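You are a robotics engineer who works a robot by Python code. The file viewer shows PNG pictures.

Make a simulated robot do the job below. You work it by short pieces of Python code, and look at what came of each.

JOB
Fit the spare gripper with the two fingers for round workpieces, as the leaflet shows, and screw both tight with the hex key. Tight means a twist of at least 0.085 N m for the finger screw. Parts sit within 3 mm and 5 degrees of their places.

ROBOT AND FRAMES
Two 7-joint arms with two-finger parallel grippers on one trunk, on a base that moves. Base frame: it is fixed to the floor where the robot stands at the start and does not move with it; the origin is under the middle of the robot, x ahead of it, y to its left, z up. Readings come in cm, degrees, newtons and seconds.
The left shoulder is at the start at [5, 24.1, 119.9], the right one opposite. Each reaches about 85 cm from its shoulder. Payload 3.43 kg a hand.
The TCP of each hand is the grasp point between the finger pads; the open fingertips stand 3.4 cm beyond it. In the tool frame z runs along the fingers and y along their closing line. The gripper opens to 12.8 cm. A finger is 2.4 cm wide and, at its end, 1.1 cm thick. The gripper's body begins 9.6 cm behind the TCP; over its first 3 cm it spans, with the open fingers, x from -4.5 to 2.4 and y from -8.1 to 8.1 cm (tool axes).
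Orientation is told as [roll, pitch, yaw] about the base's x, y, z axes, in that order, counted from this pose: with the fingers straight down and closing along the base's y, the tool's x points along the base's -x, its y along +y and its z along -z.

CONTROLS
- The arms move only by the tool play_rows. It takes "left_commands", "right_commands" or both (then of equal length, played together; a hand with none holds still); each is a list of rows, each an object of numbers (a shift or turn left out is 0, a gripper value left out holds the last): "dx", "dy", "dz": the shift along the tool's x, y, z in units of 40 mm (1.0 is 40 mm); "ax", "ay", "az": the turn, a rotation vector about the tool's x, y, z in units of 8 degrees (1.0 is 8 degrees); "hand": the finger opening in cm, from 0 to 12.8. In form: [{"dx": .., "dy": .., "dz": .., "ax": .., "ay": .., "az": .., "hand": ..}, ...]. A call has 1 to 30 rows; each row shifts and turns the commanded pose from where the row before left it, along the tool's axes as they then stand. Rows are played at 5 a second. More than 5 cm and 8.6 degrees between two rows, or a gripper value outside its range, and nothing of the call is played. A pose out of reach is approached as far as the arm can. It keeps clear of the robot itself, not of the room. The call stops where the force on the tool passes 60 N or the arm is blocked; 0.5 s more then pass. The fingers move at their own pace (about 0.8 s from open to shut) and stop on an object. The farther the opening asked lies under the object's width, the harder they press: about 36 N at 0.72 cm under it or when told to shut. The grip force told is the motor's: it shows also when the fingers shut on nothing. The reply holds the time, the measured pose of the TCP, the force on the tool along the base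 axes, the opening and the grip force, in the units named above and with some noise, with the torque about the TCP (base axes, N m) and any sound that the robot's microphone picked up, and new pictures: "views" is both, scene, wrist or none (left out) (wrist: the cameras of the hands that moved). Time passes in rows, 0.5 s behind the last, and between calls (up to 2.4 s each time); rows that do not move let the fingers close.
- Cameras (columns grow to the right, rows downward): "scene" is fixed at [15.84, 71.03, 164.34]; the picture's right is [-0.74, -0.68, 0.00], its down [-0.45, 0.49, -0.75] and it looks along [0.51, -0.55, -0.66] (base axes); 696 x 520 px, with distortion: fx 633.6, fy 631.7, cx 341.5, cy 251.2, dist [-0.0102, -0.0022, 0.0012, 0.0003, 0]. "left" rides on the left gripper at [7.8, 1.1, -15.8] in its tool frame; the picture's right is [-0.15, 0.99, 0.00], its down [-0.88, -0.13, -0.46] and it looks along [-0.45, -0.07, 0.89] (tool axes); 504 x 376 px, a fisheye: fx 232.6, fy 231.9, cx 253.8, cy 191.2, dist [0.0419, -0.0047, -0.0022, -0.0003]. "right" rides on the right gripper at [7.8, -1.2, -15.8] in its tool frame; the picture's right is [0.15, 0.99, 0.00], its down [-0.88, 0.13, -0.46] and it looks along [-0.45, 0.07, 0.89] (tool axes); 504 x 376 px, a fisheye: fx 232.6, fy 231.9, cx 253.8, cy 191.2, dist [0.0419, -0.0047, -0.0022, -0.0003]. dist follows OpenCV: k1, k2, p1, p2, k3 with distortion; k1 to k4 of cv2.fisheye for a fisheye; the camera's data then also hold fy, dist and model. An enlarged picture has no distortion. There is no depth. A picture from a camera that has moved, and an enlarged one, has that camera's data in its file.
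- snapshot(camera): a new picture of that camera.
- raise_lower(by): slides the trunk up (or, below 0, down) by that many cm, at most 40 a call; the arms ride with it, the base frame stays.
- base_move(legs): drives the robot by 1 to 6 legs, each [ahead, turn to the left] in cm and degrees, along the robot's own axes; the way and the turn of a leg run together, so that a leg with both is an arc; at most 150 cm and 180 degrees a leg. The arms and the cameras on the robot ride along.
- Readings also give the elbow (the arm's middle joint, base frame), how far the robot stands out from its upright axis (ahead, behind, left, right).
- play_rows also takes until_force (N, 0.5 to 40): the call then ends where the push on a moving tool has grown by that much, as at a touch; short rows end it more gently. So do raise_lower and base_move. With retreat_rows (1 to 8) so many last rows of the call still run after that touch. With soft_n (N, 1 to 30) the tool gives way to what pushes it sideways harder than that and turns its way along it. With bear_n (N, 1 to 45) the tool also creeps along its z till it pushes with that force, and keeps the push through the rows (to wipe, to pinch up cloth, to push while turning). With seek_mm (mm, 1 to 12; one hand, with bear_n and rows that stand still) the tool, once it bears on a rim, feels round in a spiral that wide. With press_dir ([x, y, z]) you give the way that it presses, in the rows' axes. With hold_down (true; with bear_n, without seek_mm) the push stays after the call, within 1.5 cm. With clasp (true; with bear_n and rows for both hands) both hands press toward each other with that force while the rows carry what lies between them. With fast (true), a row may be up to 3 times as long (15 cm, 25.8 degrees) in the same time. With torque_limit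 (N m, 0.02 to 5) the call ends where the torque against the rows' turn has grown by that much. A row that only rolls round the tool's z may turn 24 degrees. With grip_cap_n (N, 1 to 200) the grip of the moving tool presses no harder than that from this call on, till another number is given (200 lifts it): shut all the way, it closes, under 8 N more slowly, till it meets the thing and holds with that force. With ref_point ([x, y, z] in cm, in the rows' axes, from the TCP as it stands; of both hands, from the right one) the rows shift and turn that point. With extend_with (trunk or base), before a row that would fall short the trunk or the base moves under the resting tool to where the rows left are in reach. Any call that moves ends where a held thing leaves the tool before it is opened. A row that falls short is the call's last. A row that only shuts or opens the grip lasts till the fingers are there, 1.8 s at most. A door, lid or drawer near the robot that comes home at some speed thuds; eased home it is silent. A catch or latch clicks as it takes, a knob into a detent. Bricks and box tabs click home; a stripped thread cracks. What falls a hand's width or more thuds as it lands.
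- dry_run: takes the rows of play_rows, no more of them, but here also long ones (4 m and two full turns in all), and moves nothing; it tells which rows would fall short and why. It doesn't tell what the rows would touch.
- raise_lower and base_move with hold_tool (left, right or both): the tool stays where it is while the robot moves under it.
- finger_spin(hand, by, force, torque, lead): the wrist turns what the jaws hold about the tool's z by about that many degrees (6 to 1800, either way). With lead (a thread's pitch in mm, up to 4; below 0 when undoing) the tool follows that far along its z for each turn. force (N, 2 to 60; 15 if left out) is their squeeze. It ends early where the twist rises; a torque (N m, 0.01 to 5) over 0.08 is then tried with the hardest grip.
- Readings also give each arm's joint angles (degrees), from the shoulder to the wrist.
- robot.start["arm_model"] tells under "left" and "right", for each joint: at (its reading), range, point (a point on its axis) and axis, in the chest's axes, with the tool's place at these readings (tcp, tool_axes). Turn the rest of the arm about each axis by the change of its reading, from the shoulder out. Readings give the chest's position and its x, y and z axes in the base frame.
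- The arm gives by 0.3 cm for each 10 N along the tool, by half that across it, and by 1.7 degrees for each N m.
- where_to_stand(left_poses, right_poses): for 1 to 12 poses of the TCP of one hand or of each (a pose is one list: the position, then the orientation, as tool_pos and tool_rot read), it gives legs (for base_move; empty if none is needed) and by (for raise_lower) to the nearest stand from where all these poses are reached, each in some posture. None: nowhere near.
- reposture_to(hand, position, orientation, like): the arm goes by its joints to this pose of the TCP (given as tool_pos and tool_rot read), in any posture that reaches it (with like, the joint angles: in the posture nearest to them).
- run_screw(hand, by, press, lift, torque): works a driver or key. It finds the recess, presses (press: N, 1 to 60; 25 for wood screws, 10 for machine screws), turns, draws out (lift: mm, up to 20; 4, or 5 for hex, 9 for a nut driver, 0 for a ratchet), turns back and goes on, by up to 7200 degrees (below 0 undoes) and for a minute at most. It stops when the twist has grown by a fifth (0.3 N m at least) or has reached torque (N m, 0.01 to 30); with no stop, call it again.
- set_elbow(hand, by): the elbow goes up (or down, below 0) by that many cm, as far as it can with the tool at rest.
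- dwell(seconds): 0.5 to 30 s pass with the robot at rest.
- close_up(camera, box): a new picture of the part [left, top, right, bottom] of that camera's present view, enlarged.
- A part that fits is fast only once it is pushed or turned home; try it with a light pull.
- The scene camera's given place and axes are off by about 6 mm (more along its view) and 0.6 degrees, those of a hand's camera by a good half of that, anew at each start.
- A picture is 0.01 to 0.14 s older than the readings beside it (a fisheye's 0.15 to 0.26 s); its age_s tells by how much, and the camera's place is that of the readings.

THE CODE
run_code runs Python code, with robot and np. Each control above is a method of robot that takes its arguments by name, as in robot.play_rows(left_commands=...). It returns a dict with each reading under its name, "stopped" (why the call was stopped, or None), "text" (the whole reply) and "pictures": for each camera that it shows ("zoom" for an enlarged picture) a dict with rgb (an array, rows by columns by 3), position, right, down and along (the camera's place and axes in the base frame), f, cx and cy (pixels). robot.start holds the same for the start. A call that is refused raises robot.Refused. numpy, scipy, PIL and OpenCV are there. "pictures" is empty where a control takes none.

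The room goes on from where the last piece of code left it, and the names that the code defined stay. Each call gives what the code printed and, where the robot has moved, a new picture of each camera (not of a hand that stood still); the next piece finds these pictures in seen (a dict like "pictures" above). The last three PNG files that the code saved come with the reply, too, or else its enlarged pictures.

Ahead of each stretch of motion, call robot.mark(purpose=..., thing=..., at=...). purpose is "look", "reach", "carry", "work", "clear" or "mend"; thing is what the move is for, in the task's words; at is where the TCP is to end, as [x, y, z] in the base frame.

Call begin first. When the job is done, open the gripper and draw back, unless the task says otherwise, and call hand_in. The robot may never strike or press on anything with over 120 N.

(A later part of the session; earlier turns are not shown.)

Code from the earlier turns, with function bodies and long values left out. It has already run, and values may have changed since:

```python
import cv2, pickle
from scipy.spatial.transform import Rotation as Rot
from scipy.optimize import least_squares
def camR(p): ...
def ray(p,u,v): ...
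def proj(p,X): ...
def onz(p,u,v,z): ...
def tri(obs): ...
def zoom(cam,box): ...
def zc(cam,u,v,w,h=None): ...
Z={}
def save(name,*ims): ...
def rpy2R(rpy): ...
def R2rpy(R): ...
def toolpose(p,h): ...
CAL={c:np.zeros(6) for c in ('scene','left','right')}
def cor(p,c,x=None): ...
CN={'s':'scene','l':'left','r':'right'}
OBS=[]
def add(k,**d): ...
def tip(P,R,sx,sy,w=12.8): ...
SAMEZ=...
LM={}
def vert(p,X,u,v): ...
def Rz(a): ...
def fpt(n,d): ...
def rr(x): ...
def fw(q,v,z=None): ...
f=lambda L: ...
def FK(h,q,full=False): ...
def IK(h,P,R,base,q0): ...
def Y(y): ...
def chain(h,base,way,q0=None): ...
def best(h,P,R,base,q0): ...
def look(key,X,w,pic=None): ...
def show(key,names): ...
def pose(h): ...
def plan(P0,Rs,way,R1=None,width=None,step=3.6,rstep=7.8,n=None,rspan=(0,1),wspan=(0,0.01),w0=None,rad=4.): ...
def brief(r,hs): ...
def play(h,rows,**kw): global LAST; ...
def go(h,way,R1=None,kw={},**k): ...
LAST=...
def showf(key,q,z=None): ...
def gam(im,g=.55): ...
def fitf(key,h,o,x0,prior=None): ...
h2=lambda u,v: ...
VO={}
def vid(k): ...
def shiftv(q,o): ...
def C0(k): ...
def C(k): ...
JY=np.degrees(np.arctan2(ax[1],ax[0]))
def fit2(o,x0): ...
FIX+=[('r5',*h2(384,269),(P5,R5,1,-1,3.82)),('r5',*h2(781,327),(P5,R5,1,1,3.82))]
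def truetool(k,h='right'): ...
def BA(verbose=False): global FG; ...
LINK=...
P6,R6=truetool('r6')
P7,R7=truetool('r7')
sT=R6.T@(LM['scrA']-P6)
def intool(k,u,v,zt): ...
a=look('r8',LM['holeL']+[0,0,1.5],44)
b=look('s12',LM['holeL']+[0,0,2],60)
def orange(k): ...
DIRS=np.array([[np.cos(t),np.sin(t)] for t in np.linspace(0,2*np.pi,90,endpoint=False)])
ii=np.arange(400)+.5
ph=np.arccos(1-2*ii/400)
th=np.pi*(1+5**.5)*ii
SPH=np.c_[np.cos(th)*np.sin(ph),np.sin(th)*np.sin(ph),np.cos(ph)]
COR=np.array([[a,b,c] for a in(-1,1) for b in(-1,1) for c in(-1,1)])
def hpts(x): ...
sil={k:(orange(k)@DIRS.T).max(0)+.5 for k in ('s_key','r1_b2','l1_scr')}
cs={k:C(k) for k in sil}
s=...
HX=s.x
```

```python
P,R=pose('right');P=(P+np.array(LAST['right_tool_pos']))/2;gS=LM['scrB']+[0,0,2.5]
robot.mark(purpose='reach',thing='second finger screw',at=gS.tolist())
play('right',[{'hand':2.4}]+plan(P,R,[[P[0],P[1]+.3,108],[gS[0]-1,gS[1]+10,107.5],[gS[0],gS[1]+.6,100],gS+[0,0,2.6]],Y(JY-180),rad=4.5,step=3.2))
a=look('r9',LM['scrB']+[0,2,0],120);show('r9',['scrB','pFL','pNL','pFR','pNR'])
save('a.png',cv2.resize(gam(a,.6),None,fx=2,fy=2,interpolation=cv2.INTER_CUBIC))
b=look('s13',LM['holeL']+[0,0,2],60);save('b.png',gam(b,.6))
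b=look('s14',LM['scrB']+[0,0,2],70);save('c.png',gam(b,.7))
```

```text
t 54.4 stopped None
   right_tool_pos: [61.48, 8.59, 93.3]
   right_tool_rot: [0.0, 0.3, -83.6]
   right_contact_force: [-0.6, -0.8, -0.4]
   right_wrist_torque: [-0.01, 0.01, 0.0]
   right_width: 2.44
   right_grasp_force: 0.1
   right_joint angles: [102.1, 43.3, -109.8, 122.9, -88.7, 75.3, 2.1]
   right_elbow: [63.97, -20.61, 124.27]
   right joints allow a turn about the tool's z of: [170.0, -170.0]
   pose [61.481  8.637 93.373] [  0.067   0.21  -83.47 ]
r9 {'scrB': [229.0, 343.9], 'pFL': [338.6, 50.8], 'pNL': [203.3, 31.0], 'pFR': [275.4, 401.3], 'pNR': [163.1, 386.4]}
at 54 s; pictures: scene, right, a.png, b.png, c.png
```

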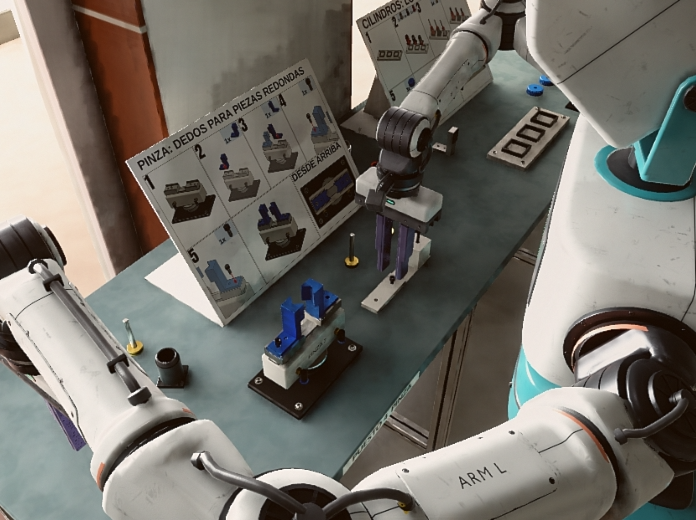

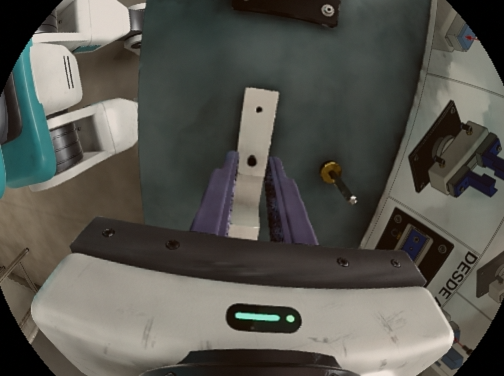

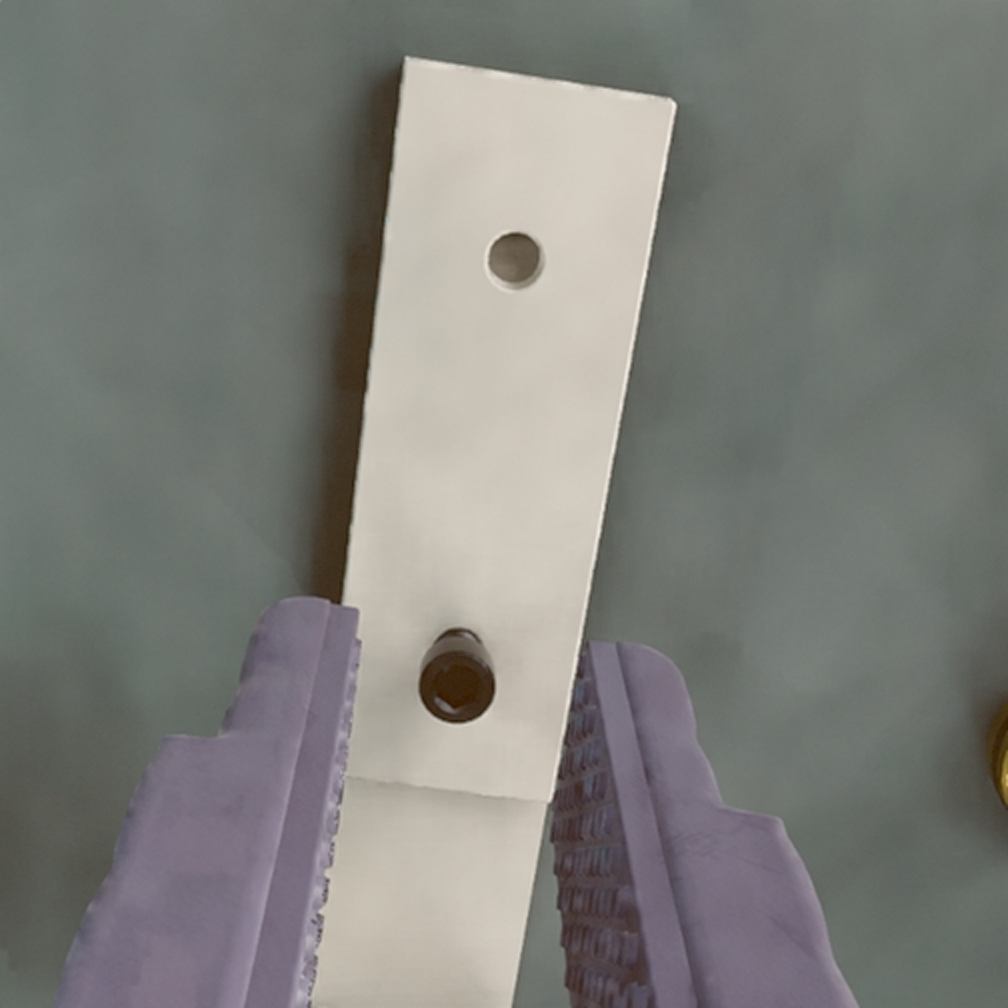

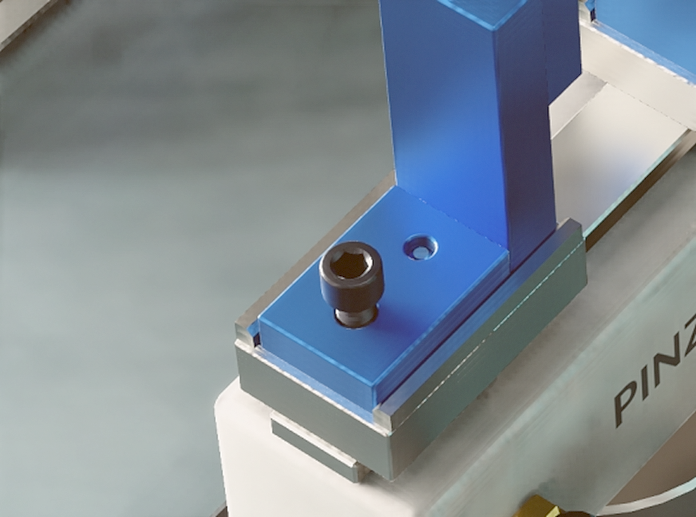

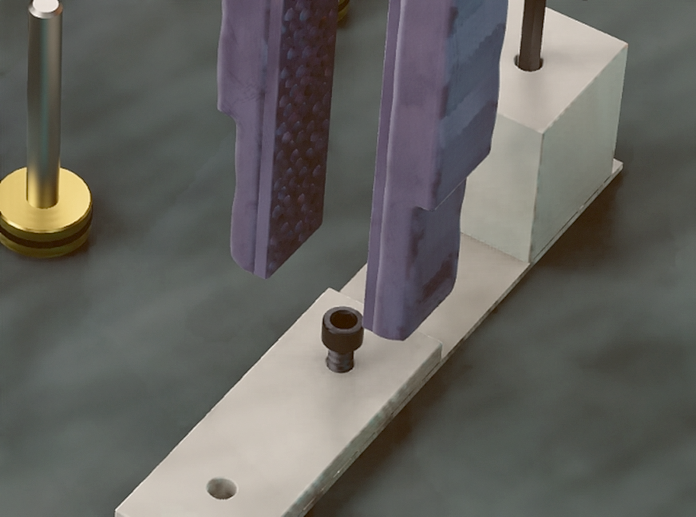

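```python
def viewfit(obs,links=()):
    k0=obs[0][0];v=vid(k0);T=lambda sx,sy,w:np.array([sx*(1.2+FG[0]),sy*(w/2+FG[1]),3.4+FG[2]])
    def r(o):
        VO[v]=o.copy();e=[proj(C(k),LM[n])[0]-uv for k,n,uv in obs];P,R=truetool(k0)
        e+=[(proj(C(k),P+R@T(sx,sy,w))[0]-[u,vv])/1.5 for k,u,vv,sx,sy,w in links]
        return np.r_[np.ravel(e),o/[.1,.1,.12,.06,.06,.06]]
    s=least_squares(r,np.zeros(6));VO[v]=s.x;print('view',v,s.x,s.fun[:-6].round(1));return truetool(k0)
P9,R9=viewfit([('r9','scrB',h2(457,686)),('r9','pNL',h2(406,61)),('r9','pFL',h2(676,102))],[('s14',265,279,1,1,2.44),('s14',321,223,-1,1,2.44)])
sB=R9.T@(LM['scrB']-P9);print(P9,sB);assert np.abs(sB[:2]).max()<.4 and 4.7<sB[2]<5.5
dz=sB[2]-2.6
play('right',[{'dx':sB[0]/4,'dy':sB[1]/4,'dz':(dz-1.05)/4},{'dz':.75/4},{'dz':.3/4},{'hand':0.0},{}])
a=look('r10',LM['scrB']+[0,2,0],120);b=look('s15',LM['scrB']+[0,0,2],70);save('a.png',gam(a,.6),gam(b,.7))
assert .6<LAST['right_width']<1.1
P,R=pose('right');P=(P+np.array(LAST['right_tool_pos']))/2
tR=np.array([*LM['holeR'][:2],100.8])
robot.mark(purpose='carry',thing='second finger screw',at=tR.tolist())
rows=plan(P,R,[[P[0],P[1],97.5],[tR[0],tR[1]-5,104.6],tR+[0,0,1.8]],Y(JY-180),rad=4.,step=3.2)
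play('right',rows)
a=look('r11',LM['holeR']+[0,4,1],130);show('r11',['bigR','pinL','Abl','Abr','Atl','Atr'])
save('b.png',cv2.resize(gam(a,.6),None,fx=2,fy=2,interpolation=cv2.INTER_CUBIC))
b=look('s16',LM['holeR']+[0,0,2],60);a=look('r11z',LM['holeR']+[0,0,2.5],44);save('c.png',gam(a,.45),gam(b,.7))
```

```text
view r9 [ 0.013 -0.01   0.009  0.002 -0.004 -0.001] [ 0.3  0.6  0.   0.1  0.3 -0.6 -0.3  0.1 -0.4 -0.5]
[61.495  8.627 93.382] [-0.182 -0.007  5.058]
t 56.3 stopped None
   right_tool_pos: [61.47, 8.61, 90.79]
   right_tool_rot: [0.0, 0.3, -83.6]
   right_contact_force: [-0.9, 0.7, -0.5]
   right_mean force: [-0.15, 0.1, -0.57]
   right_wrist_torque: [0.01, 0.01, 0.02]
   right_width: 0.84
   right_grasp_force: 36.1
   right_joint angles: [99.2, 43.2, -111.5, 122.4, -92.5, 73.3, 2.6]
   right_elbow: [63.97, -20.79, 123.09]
   right joints allow a turn about the tool's z of: [170.0, -170.0]
   pose [61.494  8.468 91.047] [  0.071   0.326 -83.504]
t 58.7 stopped None
   right_tool_pos: [60.74, 25.17, 102.51]
   right_tool_rot: [-0.4, 0.0, -83.5]
   right_contact_force: [0.8, 0.5, 0.3]
   right_wrist_torque: [-0.01, -0.01, 0.01]
   right_width: 0.84
   right_grasp_force: 35.8
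   right_joint angles: [107.1, 13.0, -98.7, 94.4, -73.3, 84.1, 3.5]
   right_elbow: [64.03, -4.59, 128.9]
   right joints allow a turn about the tool's z of: [200.0, -170.0]
   pose [ 60.722  25.224 102.559] [ -0.314  -0.038 -83.561]
r11 {'bigR': [209.2, 414.3], 'pinL': [263.8, 35.6], 'Abl': [331.8, 64.7], 'Abr': [205.4, 45.5], 'Atl': [313.1, 182.4], 'Atr': [193.0, 164.5]}
at 59 s; pictures: scene, right, a.png, b.png, c.png
```

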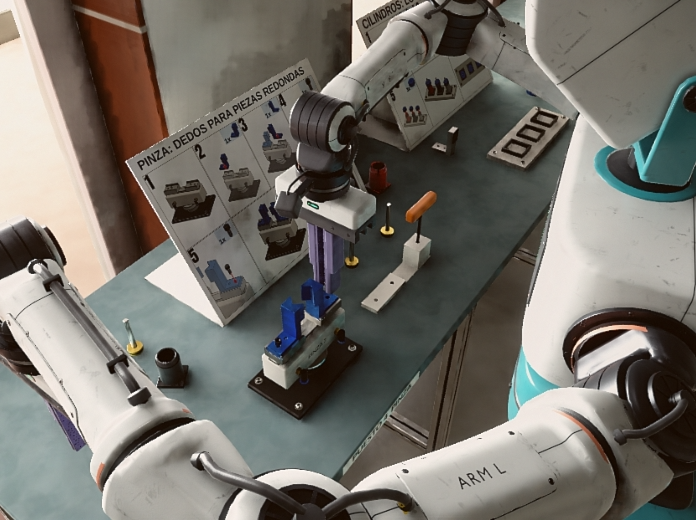

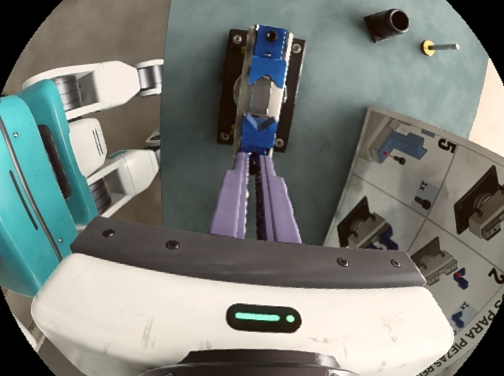

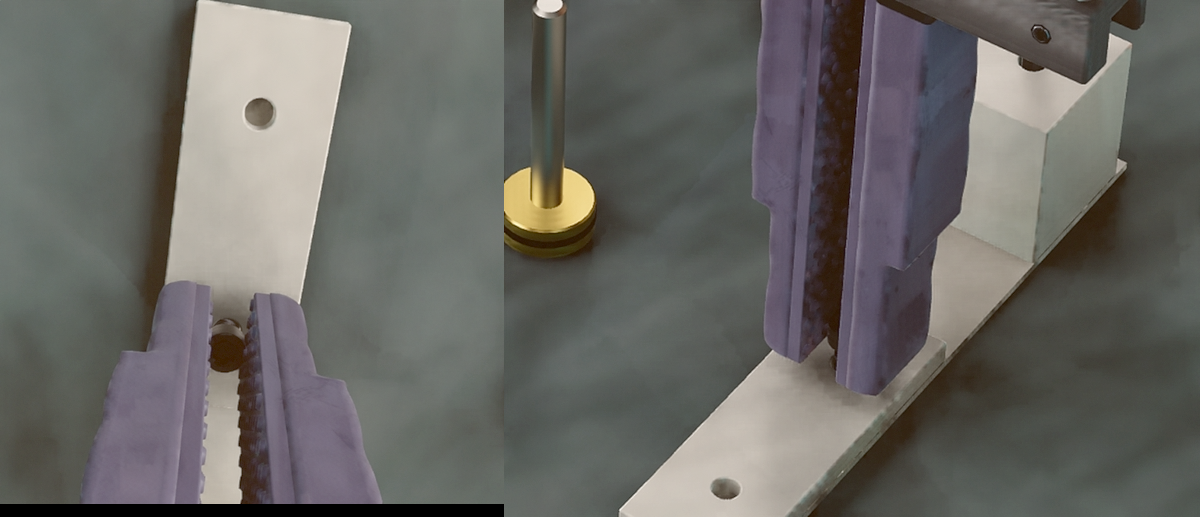

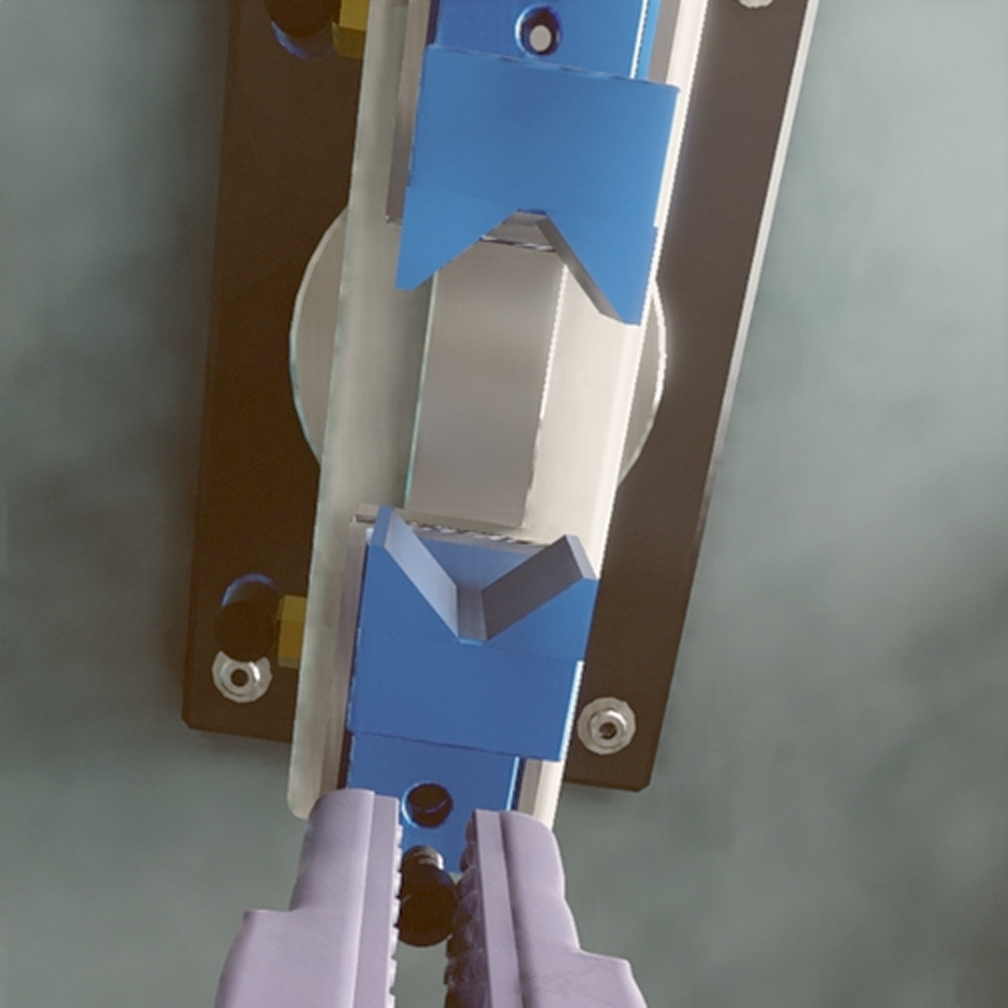

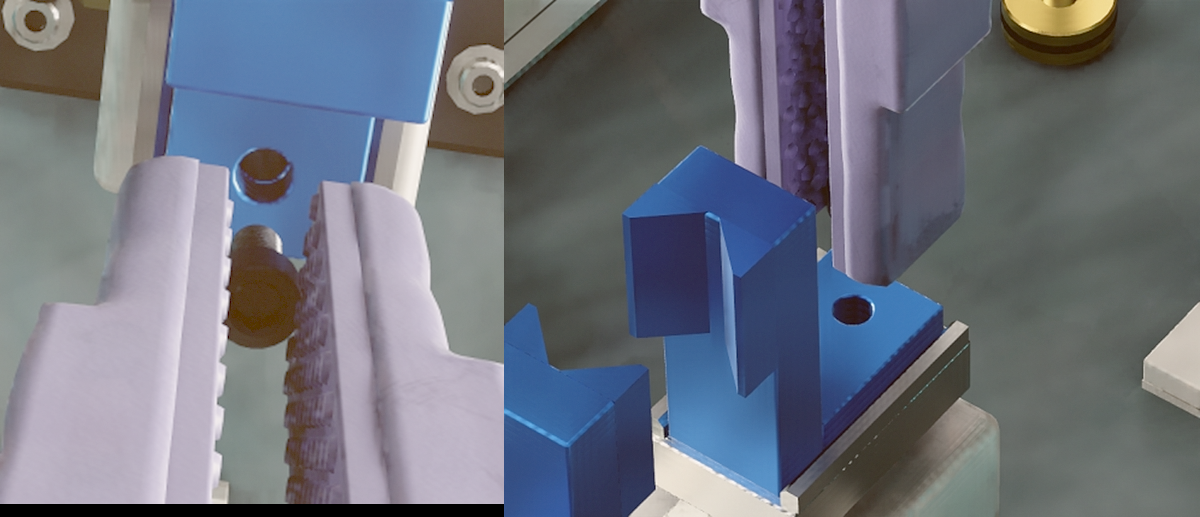

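```python
P10,R10=viewfit([('r10','pFL',(352,24)),('r10','pNL',(197,0))],[('s15',293,363,1,1,.84),('s15',332,382,1,-1,.84)])
sT=R10.T@(LM['scrB']-P10);print('screw in tool',sT)
P11,R11=viewfit([('r11','bigR',h2(427,805)),('r11','pinL',h2(540,37)),('r11','Abl',h2(680,88)),('r11','Abr',h2(426,46)),('r11','Atl',h2(639,324)),('r11','Atr',h2(396,289)),('r11','boltNR',h2(239,678)),('r11z','bigR',(263,176))],[('s16',328,266,1,-1,.84)])
top=intool('r11z',263,313,sT[2]);tp_=intool('r11',*h2(424,864),sT[2]+2.1)
hB=R11.T@(LM['bigR']-P11);hT=R11.T@(LM['holeR']-P11);print(P11,top,tp_,'hole',hB,hT,intool('r11z',263,176,hB[2]))
```

```text
view r10 [-0.003 -0.015 -0.032 -0.008  0.005  0.031] [-2.3 -0.8  0.8  0.9  0.5 -0.1  1.9  0.9]
screw in tool [-0.004  0.018  2.692]
view r11 [-0.004 -0.34  -0.02  -0.05   0.021  0.063] [-0.9  1.  -1.   0.3 -0.9 -0.7 -1.8  0.5  0.1  1.7  0.2  0.8 -0.9 -0.
 -2.1  1.8 12.1 -2.4]
[ 60.72   24.871 102.545] [-0.143  0.059  2.692] [-0.171  0.018  4.792] hole [ 0.449 -0.055  5.493] [ 0.467 -0.043  6.254] [ 0.475 -0.033  5.493]
at 59 s; pictures: none, as the robot has not moved
```

```python
print(Z['r11']['age_s'],Z['s16']['age_s'],intool('r10',227,354,sT[2]))
LAST=robot.dwell(seconds=0.5);brief(LAST,['right'])
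a=look('r12',LM['holeR']+[0,4,1],130);show('r12',['bigR','pinL','Abl','Abr','Atl','Atr']);print(toolpose(Z['r12'],'right')[0],[(Z[k]['cx'],Z[k]['cy']) for k in('r11','r12')])
save('b.png',cv2.resize(gam(a,.6),None,fx=2,fy=2,interpolation=cv2.INTER_CUBIC))
b=look('s17',LM['holeR']+[0,0,2],60);a=look('r12z',LM['holeR']+[0,0,2.5],44);save('c.png',gam(a,.45),gam(b,.7))
```

```text
0.2 0.09 [-0.1    0.042  2.692]
t 59.2 stopped None
   right_tool_pos: [60.74, 25.14, 102.5]
   right_tool_rot: [-0.4, 0.1, -83.5]
   right_contact_force: [-0.3, 1.1, 0.6]
   right_mean force: [-0.17, -0.13, -0.25]
   right_wrist_torque: [0.0, -0.01, 0.01]
   right_width: 0.84
   right_grasp_force: 35.7
   right_joint angles: [107.1, 13.1, -98.7, 94.5, -73.3, 84.1, 3.5]
   right_elbow: [64.03, -4.59, 128.9]
r12 {'bigR': [209.2, 414.9], 'pinL': [263.8, 35.9], 'Abl': [332.0, 64.3], 'Abr': [205.6, 45.1], 'Atl': [313.3, 182.1], 'Atr': [193.2, 164.3]}
[ 60.723  25.192 102.55 ] [(216.5, 525.4), (216.4, 526.6)]
at 59 s; pictures: scene, b.png, c.png
```

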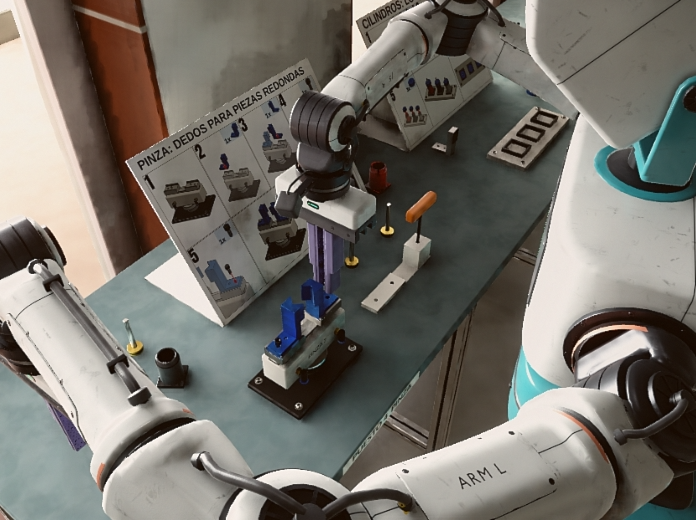

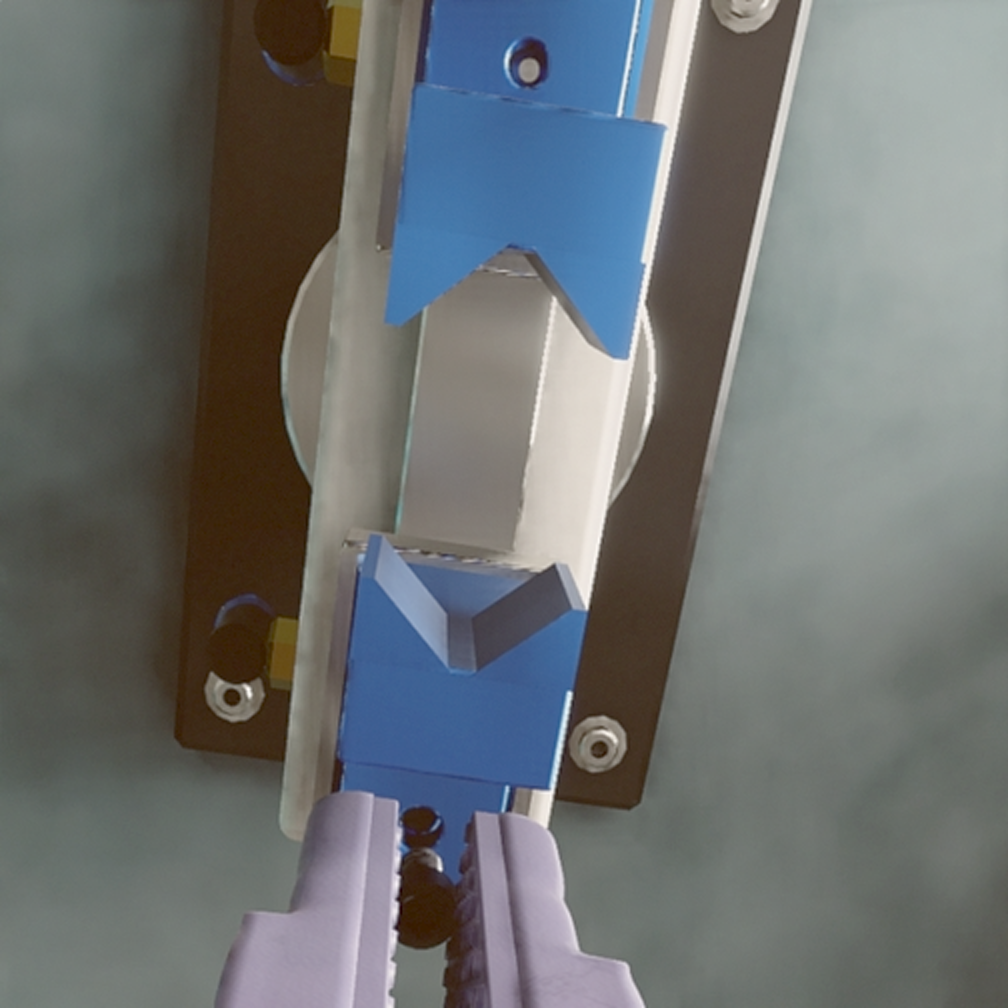

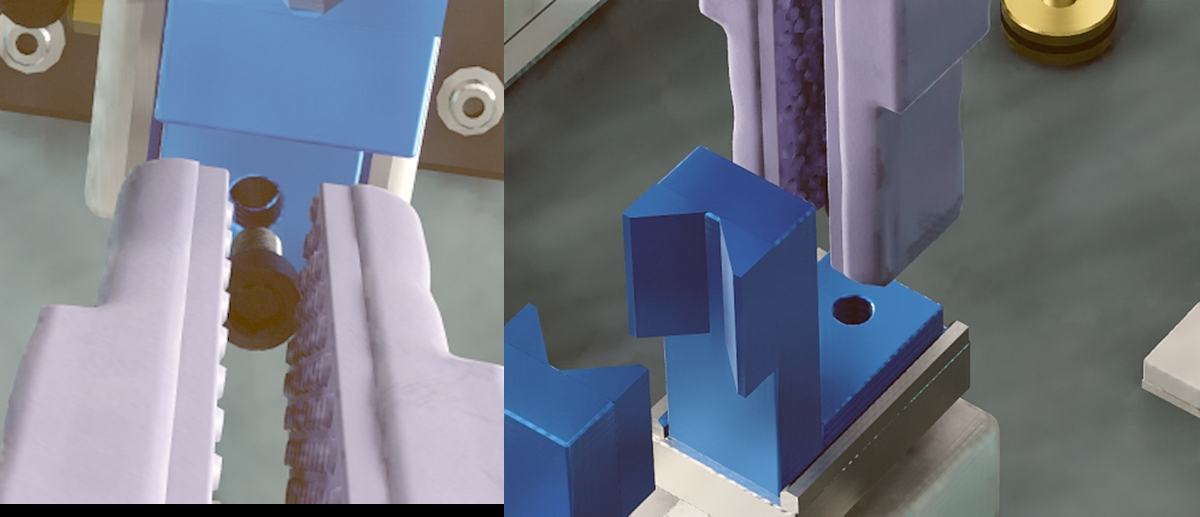

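```python
P12,R12=viewfit([('r12','bigR',h2(420,829)),('r12','pinL',h2(528,69)),('r12','Abl',h2(666,126)),('r12','Abr',h2(414,85)),('r12','Atl',h2(627,360)),('r12','Atr',h2(385,325)),('r12','boltNR',h2(232,697)),('r12z','bigR',(254,203))],[('s17',326,266,1,-1,.84)])
for zt in (2.5,2.6,2.69): print(intool('r12z',263,315,zt),intool('r12',*h2(424,866),zt+2.1))
hB=R12.T@(LM['bigR']-P12);hT=R12.T@(LM['holeR']-P12);print(P12,'hole',hB,hT,intool('r12z',254,203,hB[2]))
print('first screw for comparison',intool('r7z',*h2(503,606),2.518))
save('c.png',cv2.resize(gam(Z['r12z']['rgb'][150:380,150:380],.4),None,fx=4,fy=4,interpolation=cv2.INTER_CUBIC))
```

```text
view r12 [ 0.009 -0.039  0.049  0.038  0.     0.03 ] [-0.7 -0.7 -0.1  0.7 -1.1 -0.  -1.2  1.3 -0.2  0.7  0.9  0.3  0.5 -0.6
 -1.  -1.3  4.5  2.3]
[-0.065  0.048  2.5  ] [-0.091  0.01   4.6  ]
[-0.106  0.054  2.6  ] [-0.128  0.015  4.7  ]
[-0.142  0.059  2.69 ] [-0.161  0.019  4.79 ]
[ 60.736  25.165 102.594] hole [ 0.144 -0.109  5.544] [ 0.16  -0.098  6.304] [ 0.13  -0.094  5.544]
first screw for comparison [-0.04   0.016  2.518]
at 59 s; pictures: c.png
```

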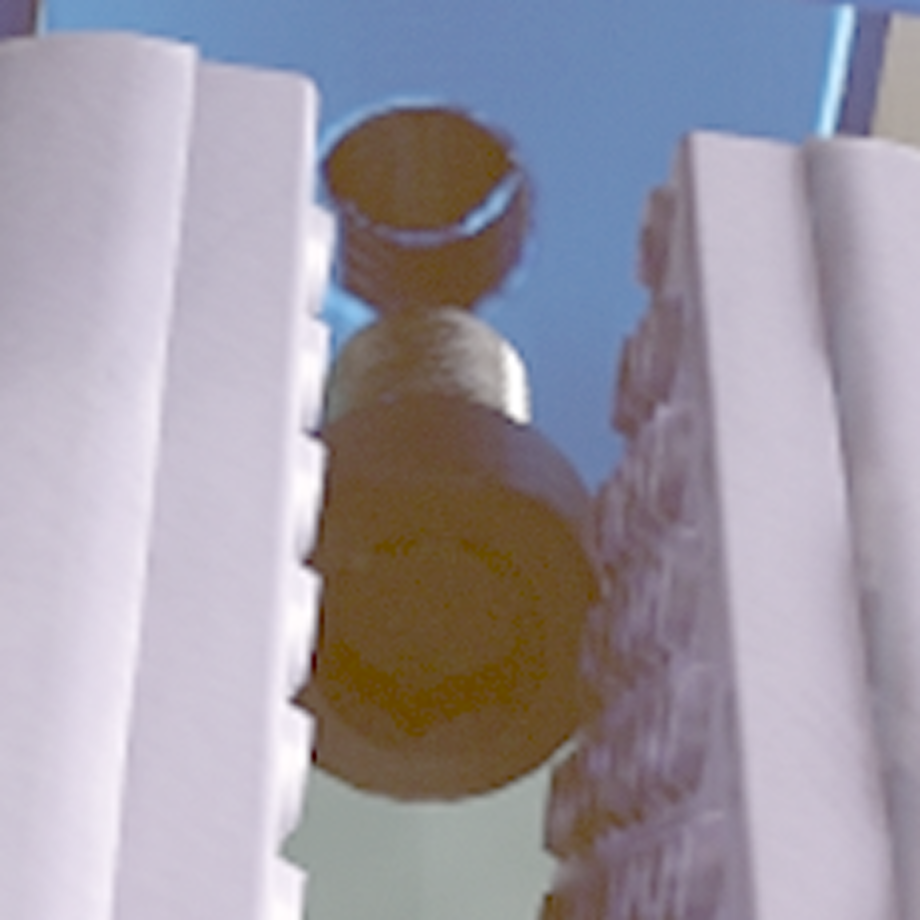

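```python
play('right',[{'dx':.19/4,'dy':-.11/4,'dz':.3/4}]+[{'dz':.2/4}]*8,until_force=3)
a=look('r13',LM['holeR']+[0,0,1.5],44);b=look('s18',LM['holeR']+[0,0,2],60);save('a.png',gam(a,.5),gam(b,.7))
b=look('s19',LM['kh']+[0,0,4],90);save('b.png',gam(b,.6))
```

```text
t 61.7 stopped stopped in row 9 (right hand): the force on the tool changed by as much as was asked; the commanded pose now lies on the row's line, as far along as the tool got
   right_tool_pos: [60.5, 25.44, 100.83]
   right_tool_rot: [-0.3, 0.0, -83.4]
   right_contact_force: [0.8, 0.0, 0.1]
   right_wrist_torque: [-0.01, -0.06, 0.0]
   right_width: 0.84
   right_grasp_force: 35.7
   right_joint angles: [105.5, 12.6, -100.0, 94.9, -75.1, 82.5, 4.2]
   right_elbow: [64.0, -4.28, 127.85]
   right joints allow a turn about the tool's z of: [200.0, -170.0]
   stopped in row 9 (right hand): the force on the tool changed by as much as was asked; the commanded pose now lies on the row's line, as far along as the tool got
   pose [ 60.542  25.346 100.835] [ -0.266  -0.076 -83.519]
at 62 s; pictures: scene, right, a.png, b.png
```

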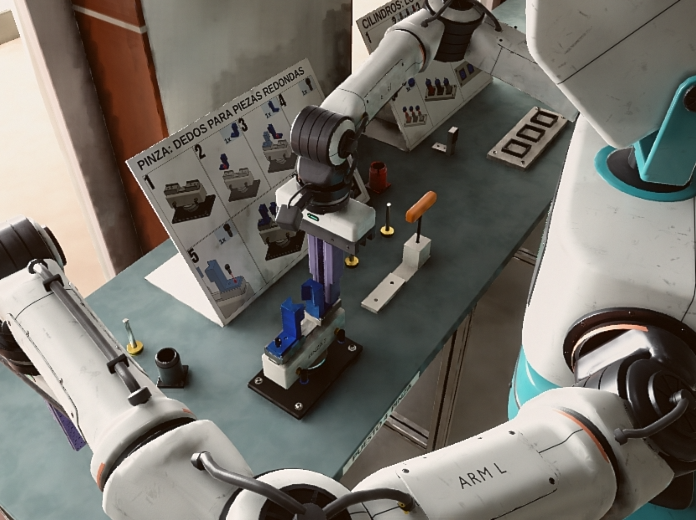

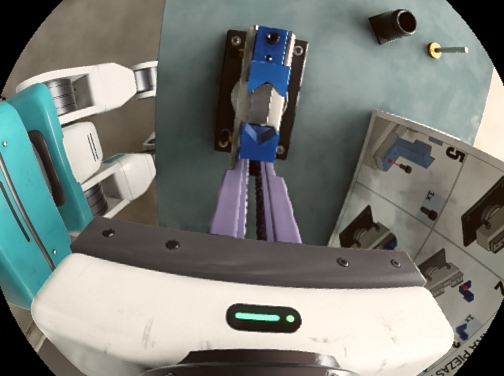

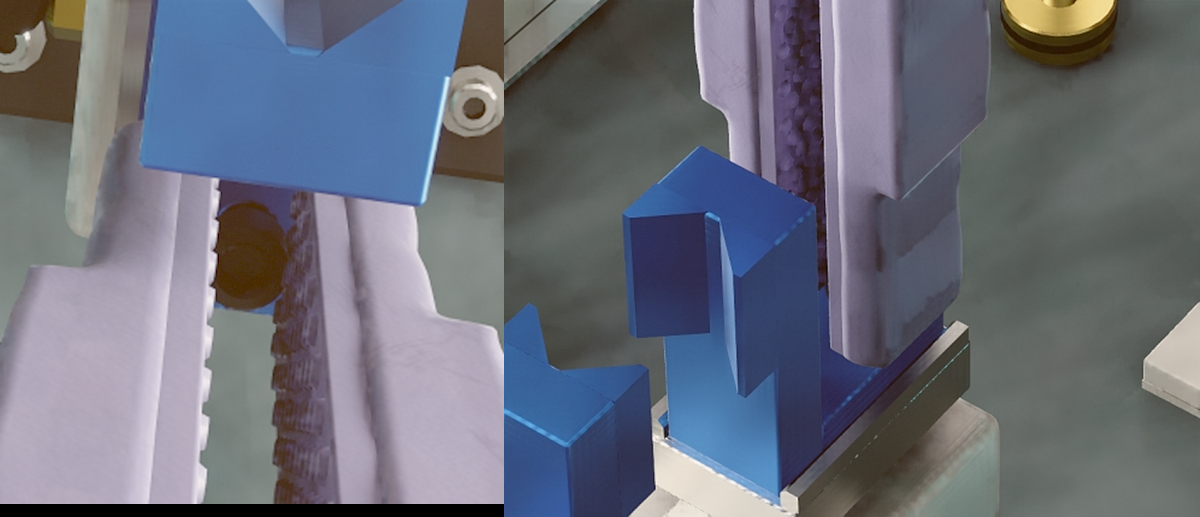

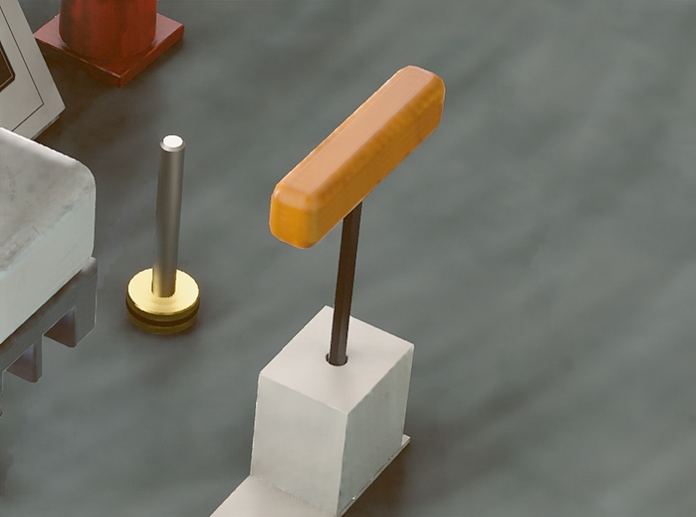

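```python
def KR(x): return Rot.from_rotvec(np.radians([x[8],x[9],0])).as_matrix()@Rz(x[3])
def hpts(x): return x[:3]+((COR*(x[4:7]-x[7]))[:,None]+SPH[None]*x[7]).reshape(-1,3)@KR(x).T
def centerline(k,a,b,w=16,n=8):
    from scipy.ndimage import map_coordinates
    g=np.asarray(Z[k]['rgb'],float)[...,1];a=np.array(a,float);b=np.array(b,float);t=(b-a)/np.linalg.norm(b-a);nn=np.array([-t[1],t[0]]);out=[]
    for f in np.linspace(0,1,n):
        c=a+(b-a)*f;ss=np.arange(-w,w+.01,.25);pr=map_coordinates(g,[c[1]+ss*nn[1],c[0]+ss*nn[0]],order=1)
        m=len(ss)//2;lo=np.median(pr[m-8:m+9]);i=m
        while i>0 and pr[i]<(lo+pr[:8].mean())/2:i-=1
        j=m
        while j<len(ss)-1 and pr[j]<(lo+pr[-8:].mean())/2:j+=1
        out.append((*(c+nn*(ss[i]+ss[j])/2),ss[j]-ss[i]))
    return np.array(out)
SH={'s19':centerline('s19',(339.5,345),(350,235)),'l_scr':centerline('l_scr',(126,268),(93,333),11),'r_scr':centerline('r_scr',(93.5,272),(90.5,350),14),'l1_scr':centerline('l1_scr',(300,282),(255,294),8)}
print({k:v[:,2] for k,v in SH.items()})
sil={k:(orange(k)@DIRS.T).max(0)+.5 for k in ('s19','r1_b2','l1_scr')}
def fitkey(sil,SH,x0):
    cs={k:C(k) for k in list(sil)+list(SH)}
    def r(x):
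        e=[((proj(cs[k],hpts(x))@DIRS.T).max(0)-sil[k])*.4 for k in sil]
        for k,pp in SH.items():
            a,b=proj(cs[k],[x[:3],x[:3]-KR(x)[:,2]*8]);t=(b-a)/np.linalg.norm(b-a);e.append((pp[:,:2]-a)@[-t[1],t[0]])
        return np.concatenate(e)
    s=least_squares(r,x0,loss='soft_l1');print(s.x,np.abs(s.fun).mean(),'axis',KR(s.x)[:,2]);return s.x
HX=fitkey(sil,SH,[62.66,.2,98.3,96.,4.,.83,1.,.5,0,0])
print('at hole',HX[:3]+KR(HX)[:,2]*(LM['kh'][2]-HX[2]),LM['kh'])
```

```text
{'s19': array([16.75, 16.75, 17.  , 17.25, 17.  , 17.  , 17.  , 17.5 ]), 'l_scr': array([11.25, 11.25, 12.25, 12.5 , 13.  , 13.25, 13.5 , 13.75]), 'r_scr': array([13.75, 13.75, 13.75, 14.5 , 14.75, 15.  , 15.25, 15.25]), 'l1_scr': array([7.25, 7.5 , 7.5 , 7.25, 8.  , 8.  , 8.25, 8.  ])}
[62.648  0.223 98.31  96.52   4.065  0.811  1.     0.534  1.389  1.003] 0.2379264546715887 axis [ 0.017 -0.024  1.   ]
at hole [62.513  0.41  90.605] [62.462  0.477 90.602]
at 62 s; pictures: none, as the robot has not moved
```

```python
KZ=KR(HX)[:,2];RK=Rot.from_rotvec(np.radians([HX[8],HX[9],0])).as_matrix()@Y(HX[3]-180);gK=HX[:3]+KZ*.3
P,R=pose('right')
robot.mark(purpose='reach',thing='hex key',at=gK.tolist())
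play('right',[{'hand':4.0}]+plan(P,R,[[P[0],P[1]-.2,106.5],gK+KZ*8,gK+KZ*1.2],RK,rad=3.5,step=3.2,rspan=(.2,.8))+[{}])
a=look('r14',HX[:3],150);print(proj(C('r14'),HX[:3]))
save('a.png',cv2.resize(gam(a,.6),None,fx=2,fy=2,interpolation=cv2.INTER_CUBIC))
b=look('s20',LM['holeR']+[0,0,2],60);save('b.png',gam(b,.6))
b=look('s21',LM['kh']+[0,0,5],90);save('c.png',gam(b,.7))
```

```text
t 65.4 stopped None
   right_tool_pos: [62.71, 0.38, 99.83]
   right_tool_rot: [-0.7, 1.4, -83.5]
   right_contact_force: [-0.2, -0.3, 0.7]
   right_wrist_torque: [0.0, 0.0, -0.01]
   right_width: 4.03
   right_grasp_force: 0.0
   right_joint angles: [106.7, 63.4, -101.5, 128.6, -81.0, 86.9, -11.6]
   right_elbow: [58.55, -29.83, 124.07]
   right joints allow a turn about the tool's z of: [180.0, -160.0]
   pose [62.811  0.232 99.839] [ -0.621   1.425 -83.417]
[[253.504 259.132]]
at 65 s; pictures: scene, right, a.png, b.png, c.png
```

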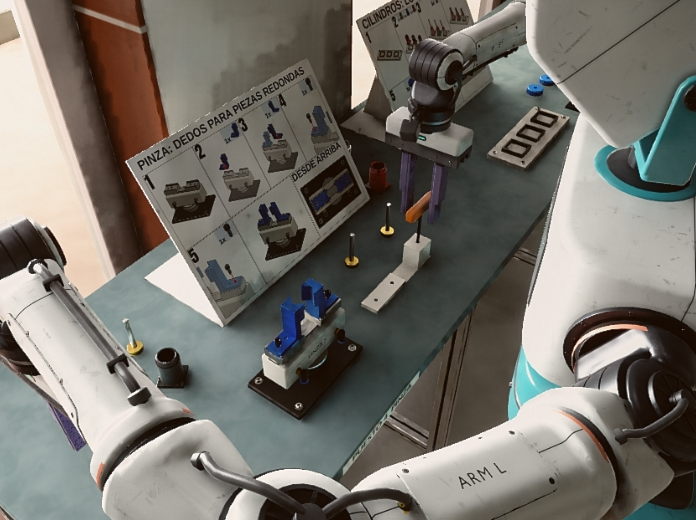

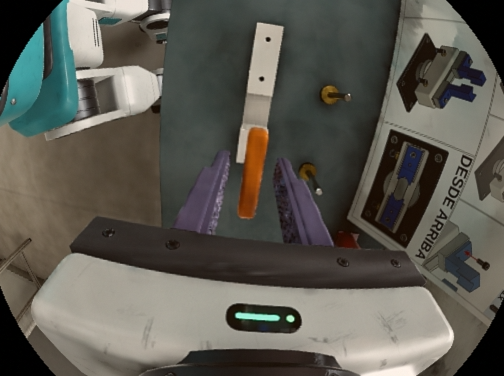

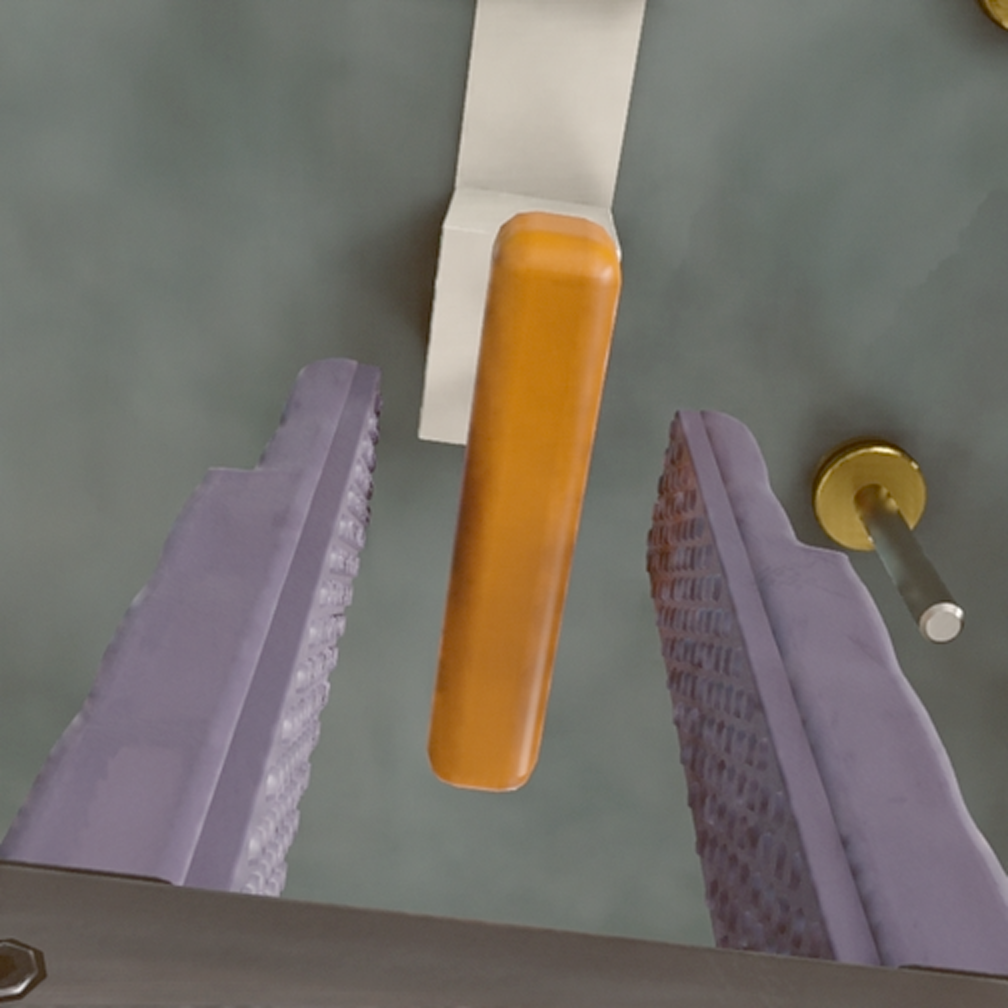

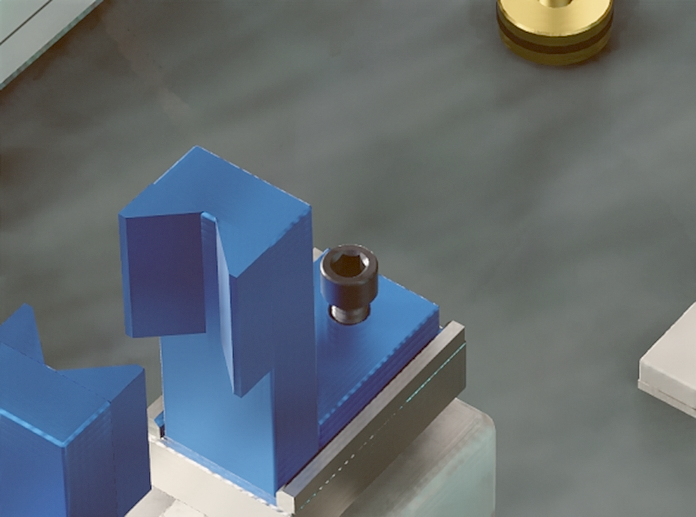

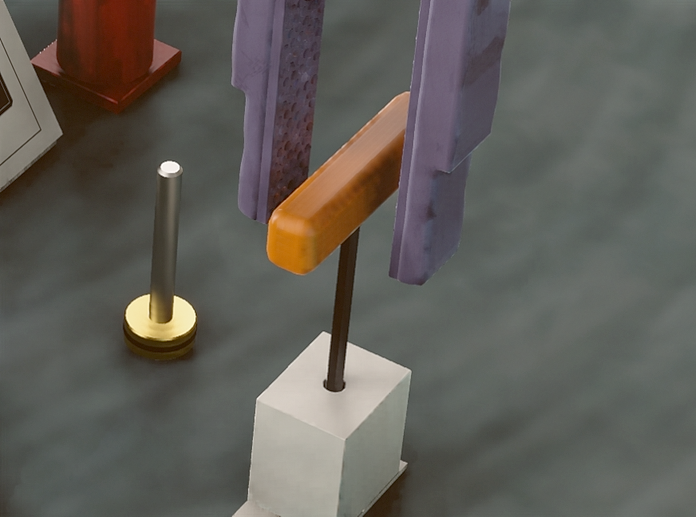

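```python
P14,R14=viewfit([('r14','bNL',h2(442,227)),('r14','bNR',h2(419,438))],[('s21',389,276,1,-1,4.03),('s21',265,224,1,1,4.03)])
sil['r14']=(orange('r14')@DIRS.T).max(0)+.5
HX=fitkey(sil,SH,HX);kT=R14.T@(HX[:3]-P14);print('key in tool',kT,R14.T@KR(HX)[:,2])
assert np.abs(kT[:2]).max()<.4
play('right',[{'dx':kT[0]/4,'dy':kT[1]/4,'dz':.8/4,'hand':2.6},{'dz':(kT[2]-.3-.8)/4},{},{'hand':0.0},{}])
PK,RKg=pose('right');PKr=np.array(LAST['right_tool_pos']);QK=LAST['right_joint angles']
a=look('r15',HX[:3]+[0,3,0],190);b=look('s22',LM['kh']+[0,0,5],90);save('a.png',gam(a,.7),gam(b,.7))
```

```text
view r14 [-0.095  0.049  0.114  0.002  0.022 -0.014] [ 0.7 -0.5 -1.7  0.3  1.   0.6 -0.4 -0.2]
[62.655  0.242 98.308 96.219  3.978  0.797  1.018  0.493  1.152  1.067] 0.27409739875764294 axis [ 0.019 -0.02   1.   ]
key in tool [-0.074 -0.039  1.643] [ 0.003  0.005 -1.   ]
t 66.7 stopped None
   right_tool_pos: [62.54, 0.34, 98.51]
   right_tool_rot: [-0.8, 1.4, -83.5]
   right_contact_force: [-0.2, 0.6, -0.1]
   right_mean force: [-0.19, 0.02, 0.45]
   right_wrist_torque: [-0.01, 0.04, -0.01]
   right_width: 1.48
   right_grasp_force: 35.9
   right_joint angles: [105.1, 63.5, -102.3, 129.0, -83.0, 85.5, -11.4]
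   right_elbow: [58.55, -29.91, 123.86]
   right joints allow a turn about the tool's z of: [180.0, -160.0]
   pose [62.681  0.268 98.603] [ -0.645   1.388 -83.529]
at 67 s; pictures: scene, right, a.png
```

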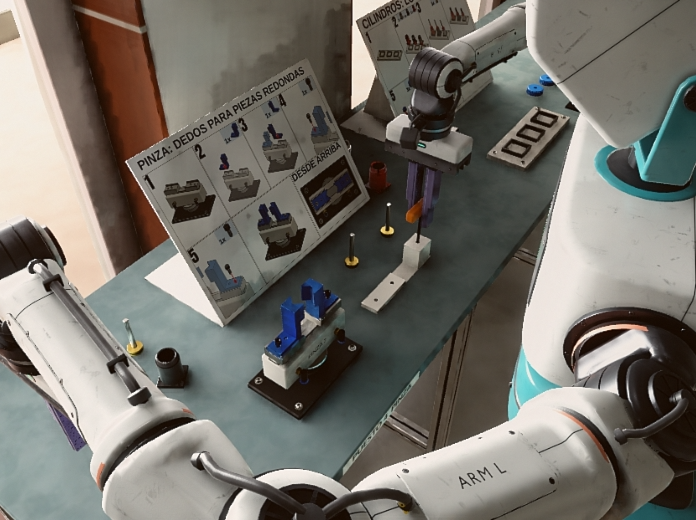

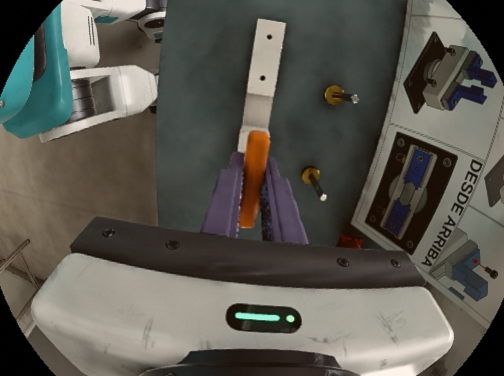

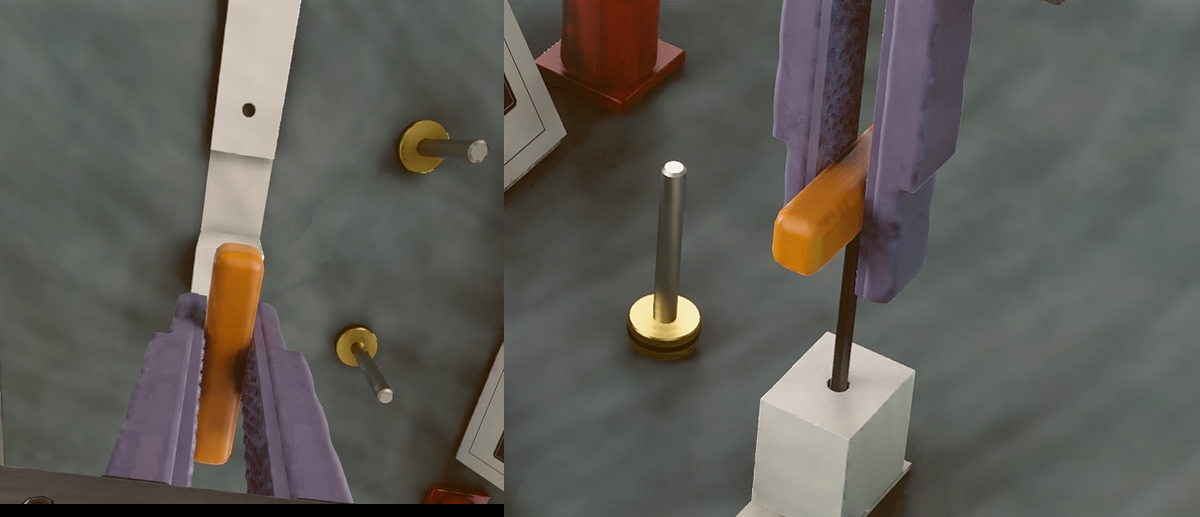

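```python
for k,pp in SH.items():
    c=C(k);ws=[]
    for u,v,w in pp:
        X=vert(c,HX[:3],u,v);t=pp[-1,:2]-pp[0,:2];t/=np.linalg.norm(t);n=np.array([-t[1],t[0]])*w/2
        o,d1=ray(c,u+n[0],v+n[1]);o,d2=ray(c,u-n[0],v-n[1]);ws.append(abs(np.arctan2(d1[1],d1[0])-np.arctan2(d2[1],d2[0]))*np.linalg.norm((X-o)[:2]))
    print(k,np.mean(ws).round(3),'view heading rel. handle normal',np.degrees(np.arctan2(d1[1],d1[0]))-6.3)
hdL=vert(C('s13'),(LM['holeL']+LM['bigL'])/2,350.5,264.5);hdR=vert(C('s20'),(LM['holeR']+LM['bigR'])/2,349,263.5);print(hdL,hdR,LM['holeL'],LM['bigL'],LM['holeR'],LM['bigR'])
P,R=pose('right');hv=np.array([59.29,36.45,hdL[2]+12.4+1.0])
rows=plan(P,R,[P+KZ*12,[60.3,22,117.2],hv+[0,.3,5.6],hv],Y(JY-180),rad=4.,step=3.3,rspan=(.2,.6))+[{}]
print(len(rows),robot.dry_run(right_commands=rows)['text'])
save('a.png',*[cv2.resize(gam(Z[k]['rgb'][225:335,295:405],.5),None,fx=5,fy=5,interpolation=cv2.INTER_CUBIC) for k in('s13','s20')])
```

```text
s19 0.514 view heading rel. handle normal -62.9899491192447
l_scr 0.537 view heading rel. handle normal -43.707869017030454
r_scr 0.511 view heading rel. handle normal 1.7885931345501183
l1_scr 0.503 view heading rel. handle normal -68.75312530389786
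[59.279 36.448 98.159] [60.587 25.31  98.176] [59.317 36.449 96.291] [59.256 36.464 97.052] [60.588 25.317 96.29 ] [60.583 25.299 97.051]
19 every row is in reach
at 67 s; pictures: scene, a.png
```

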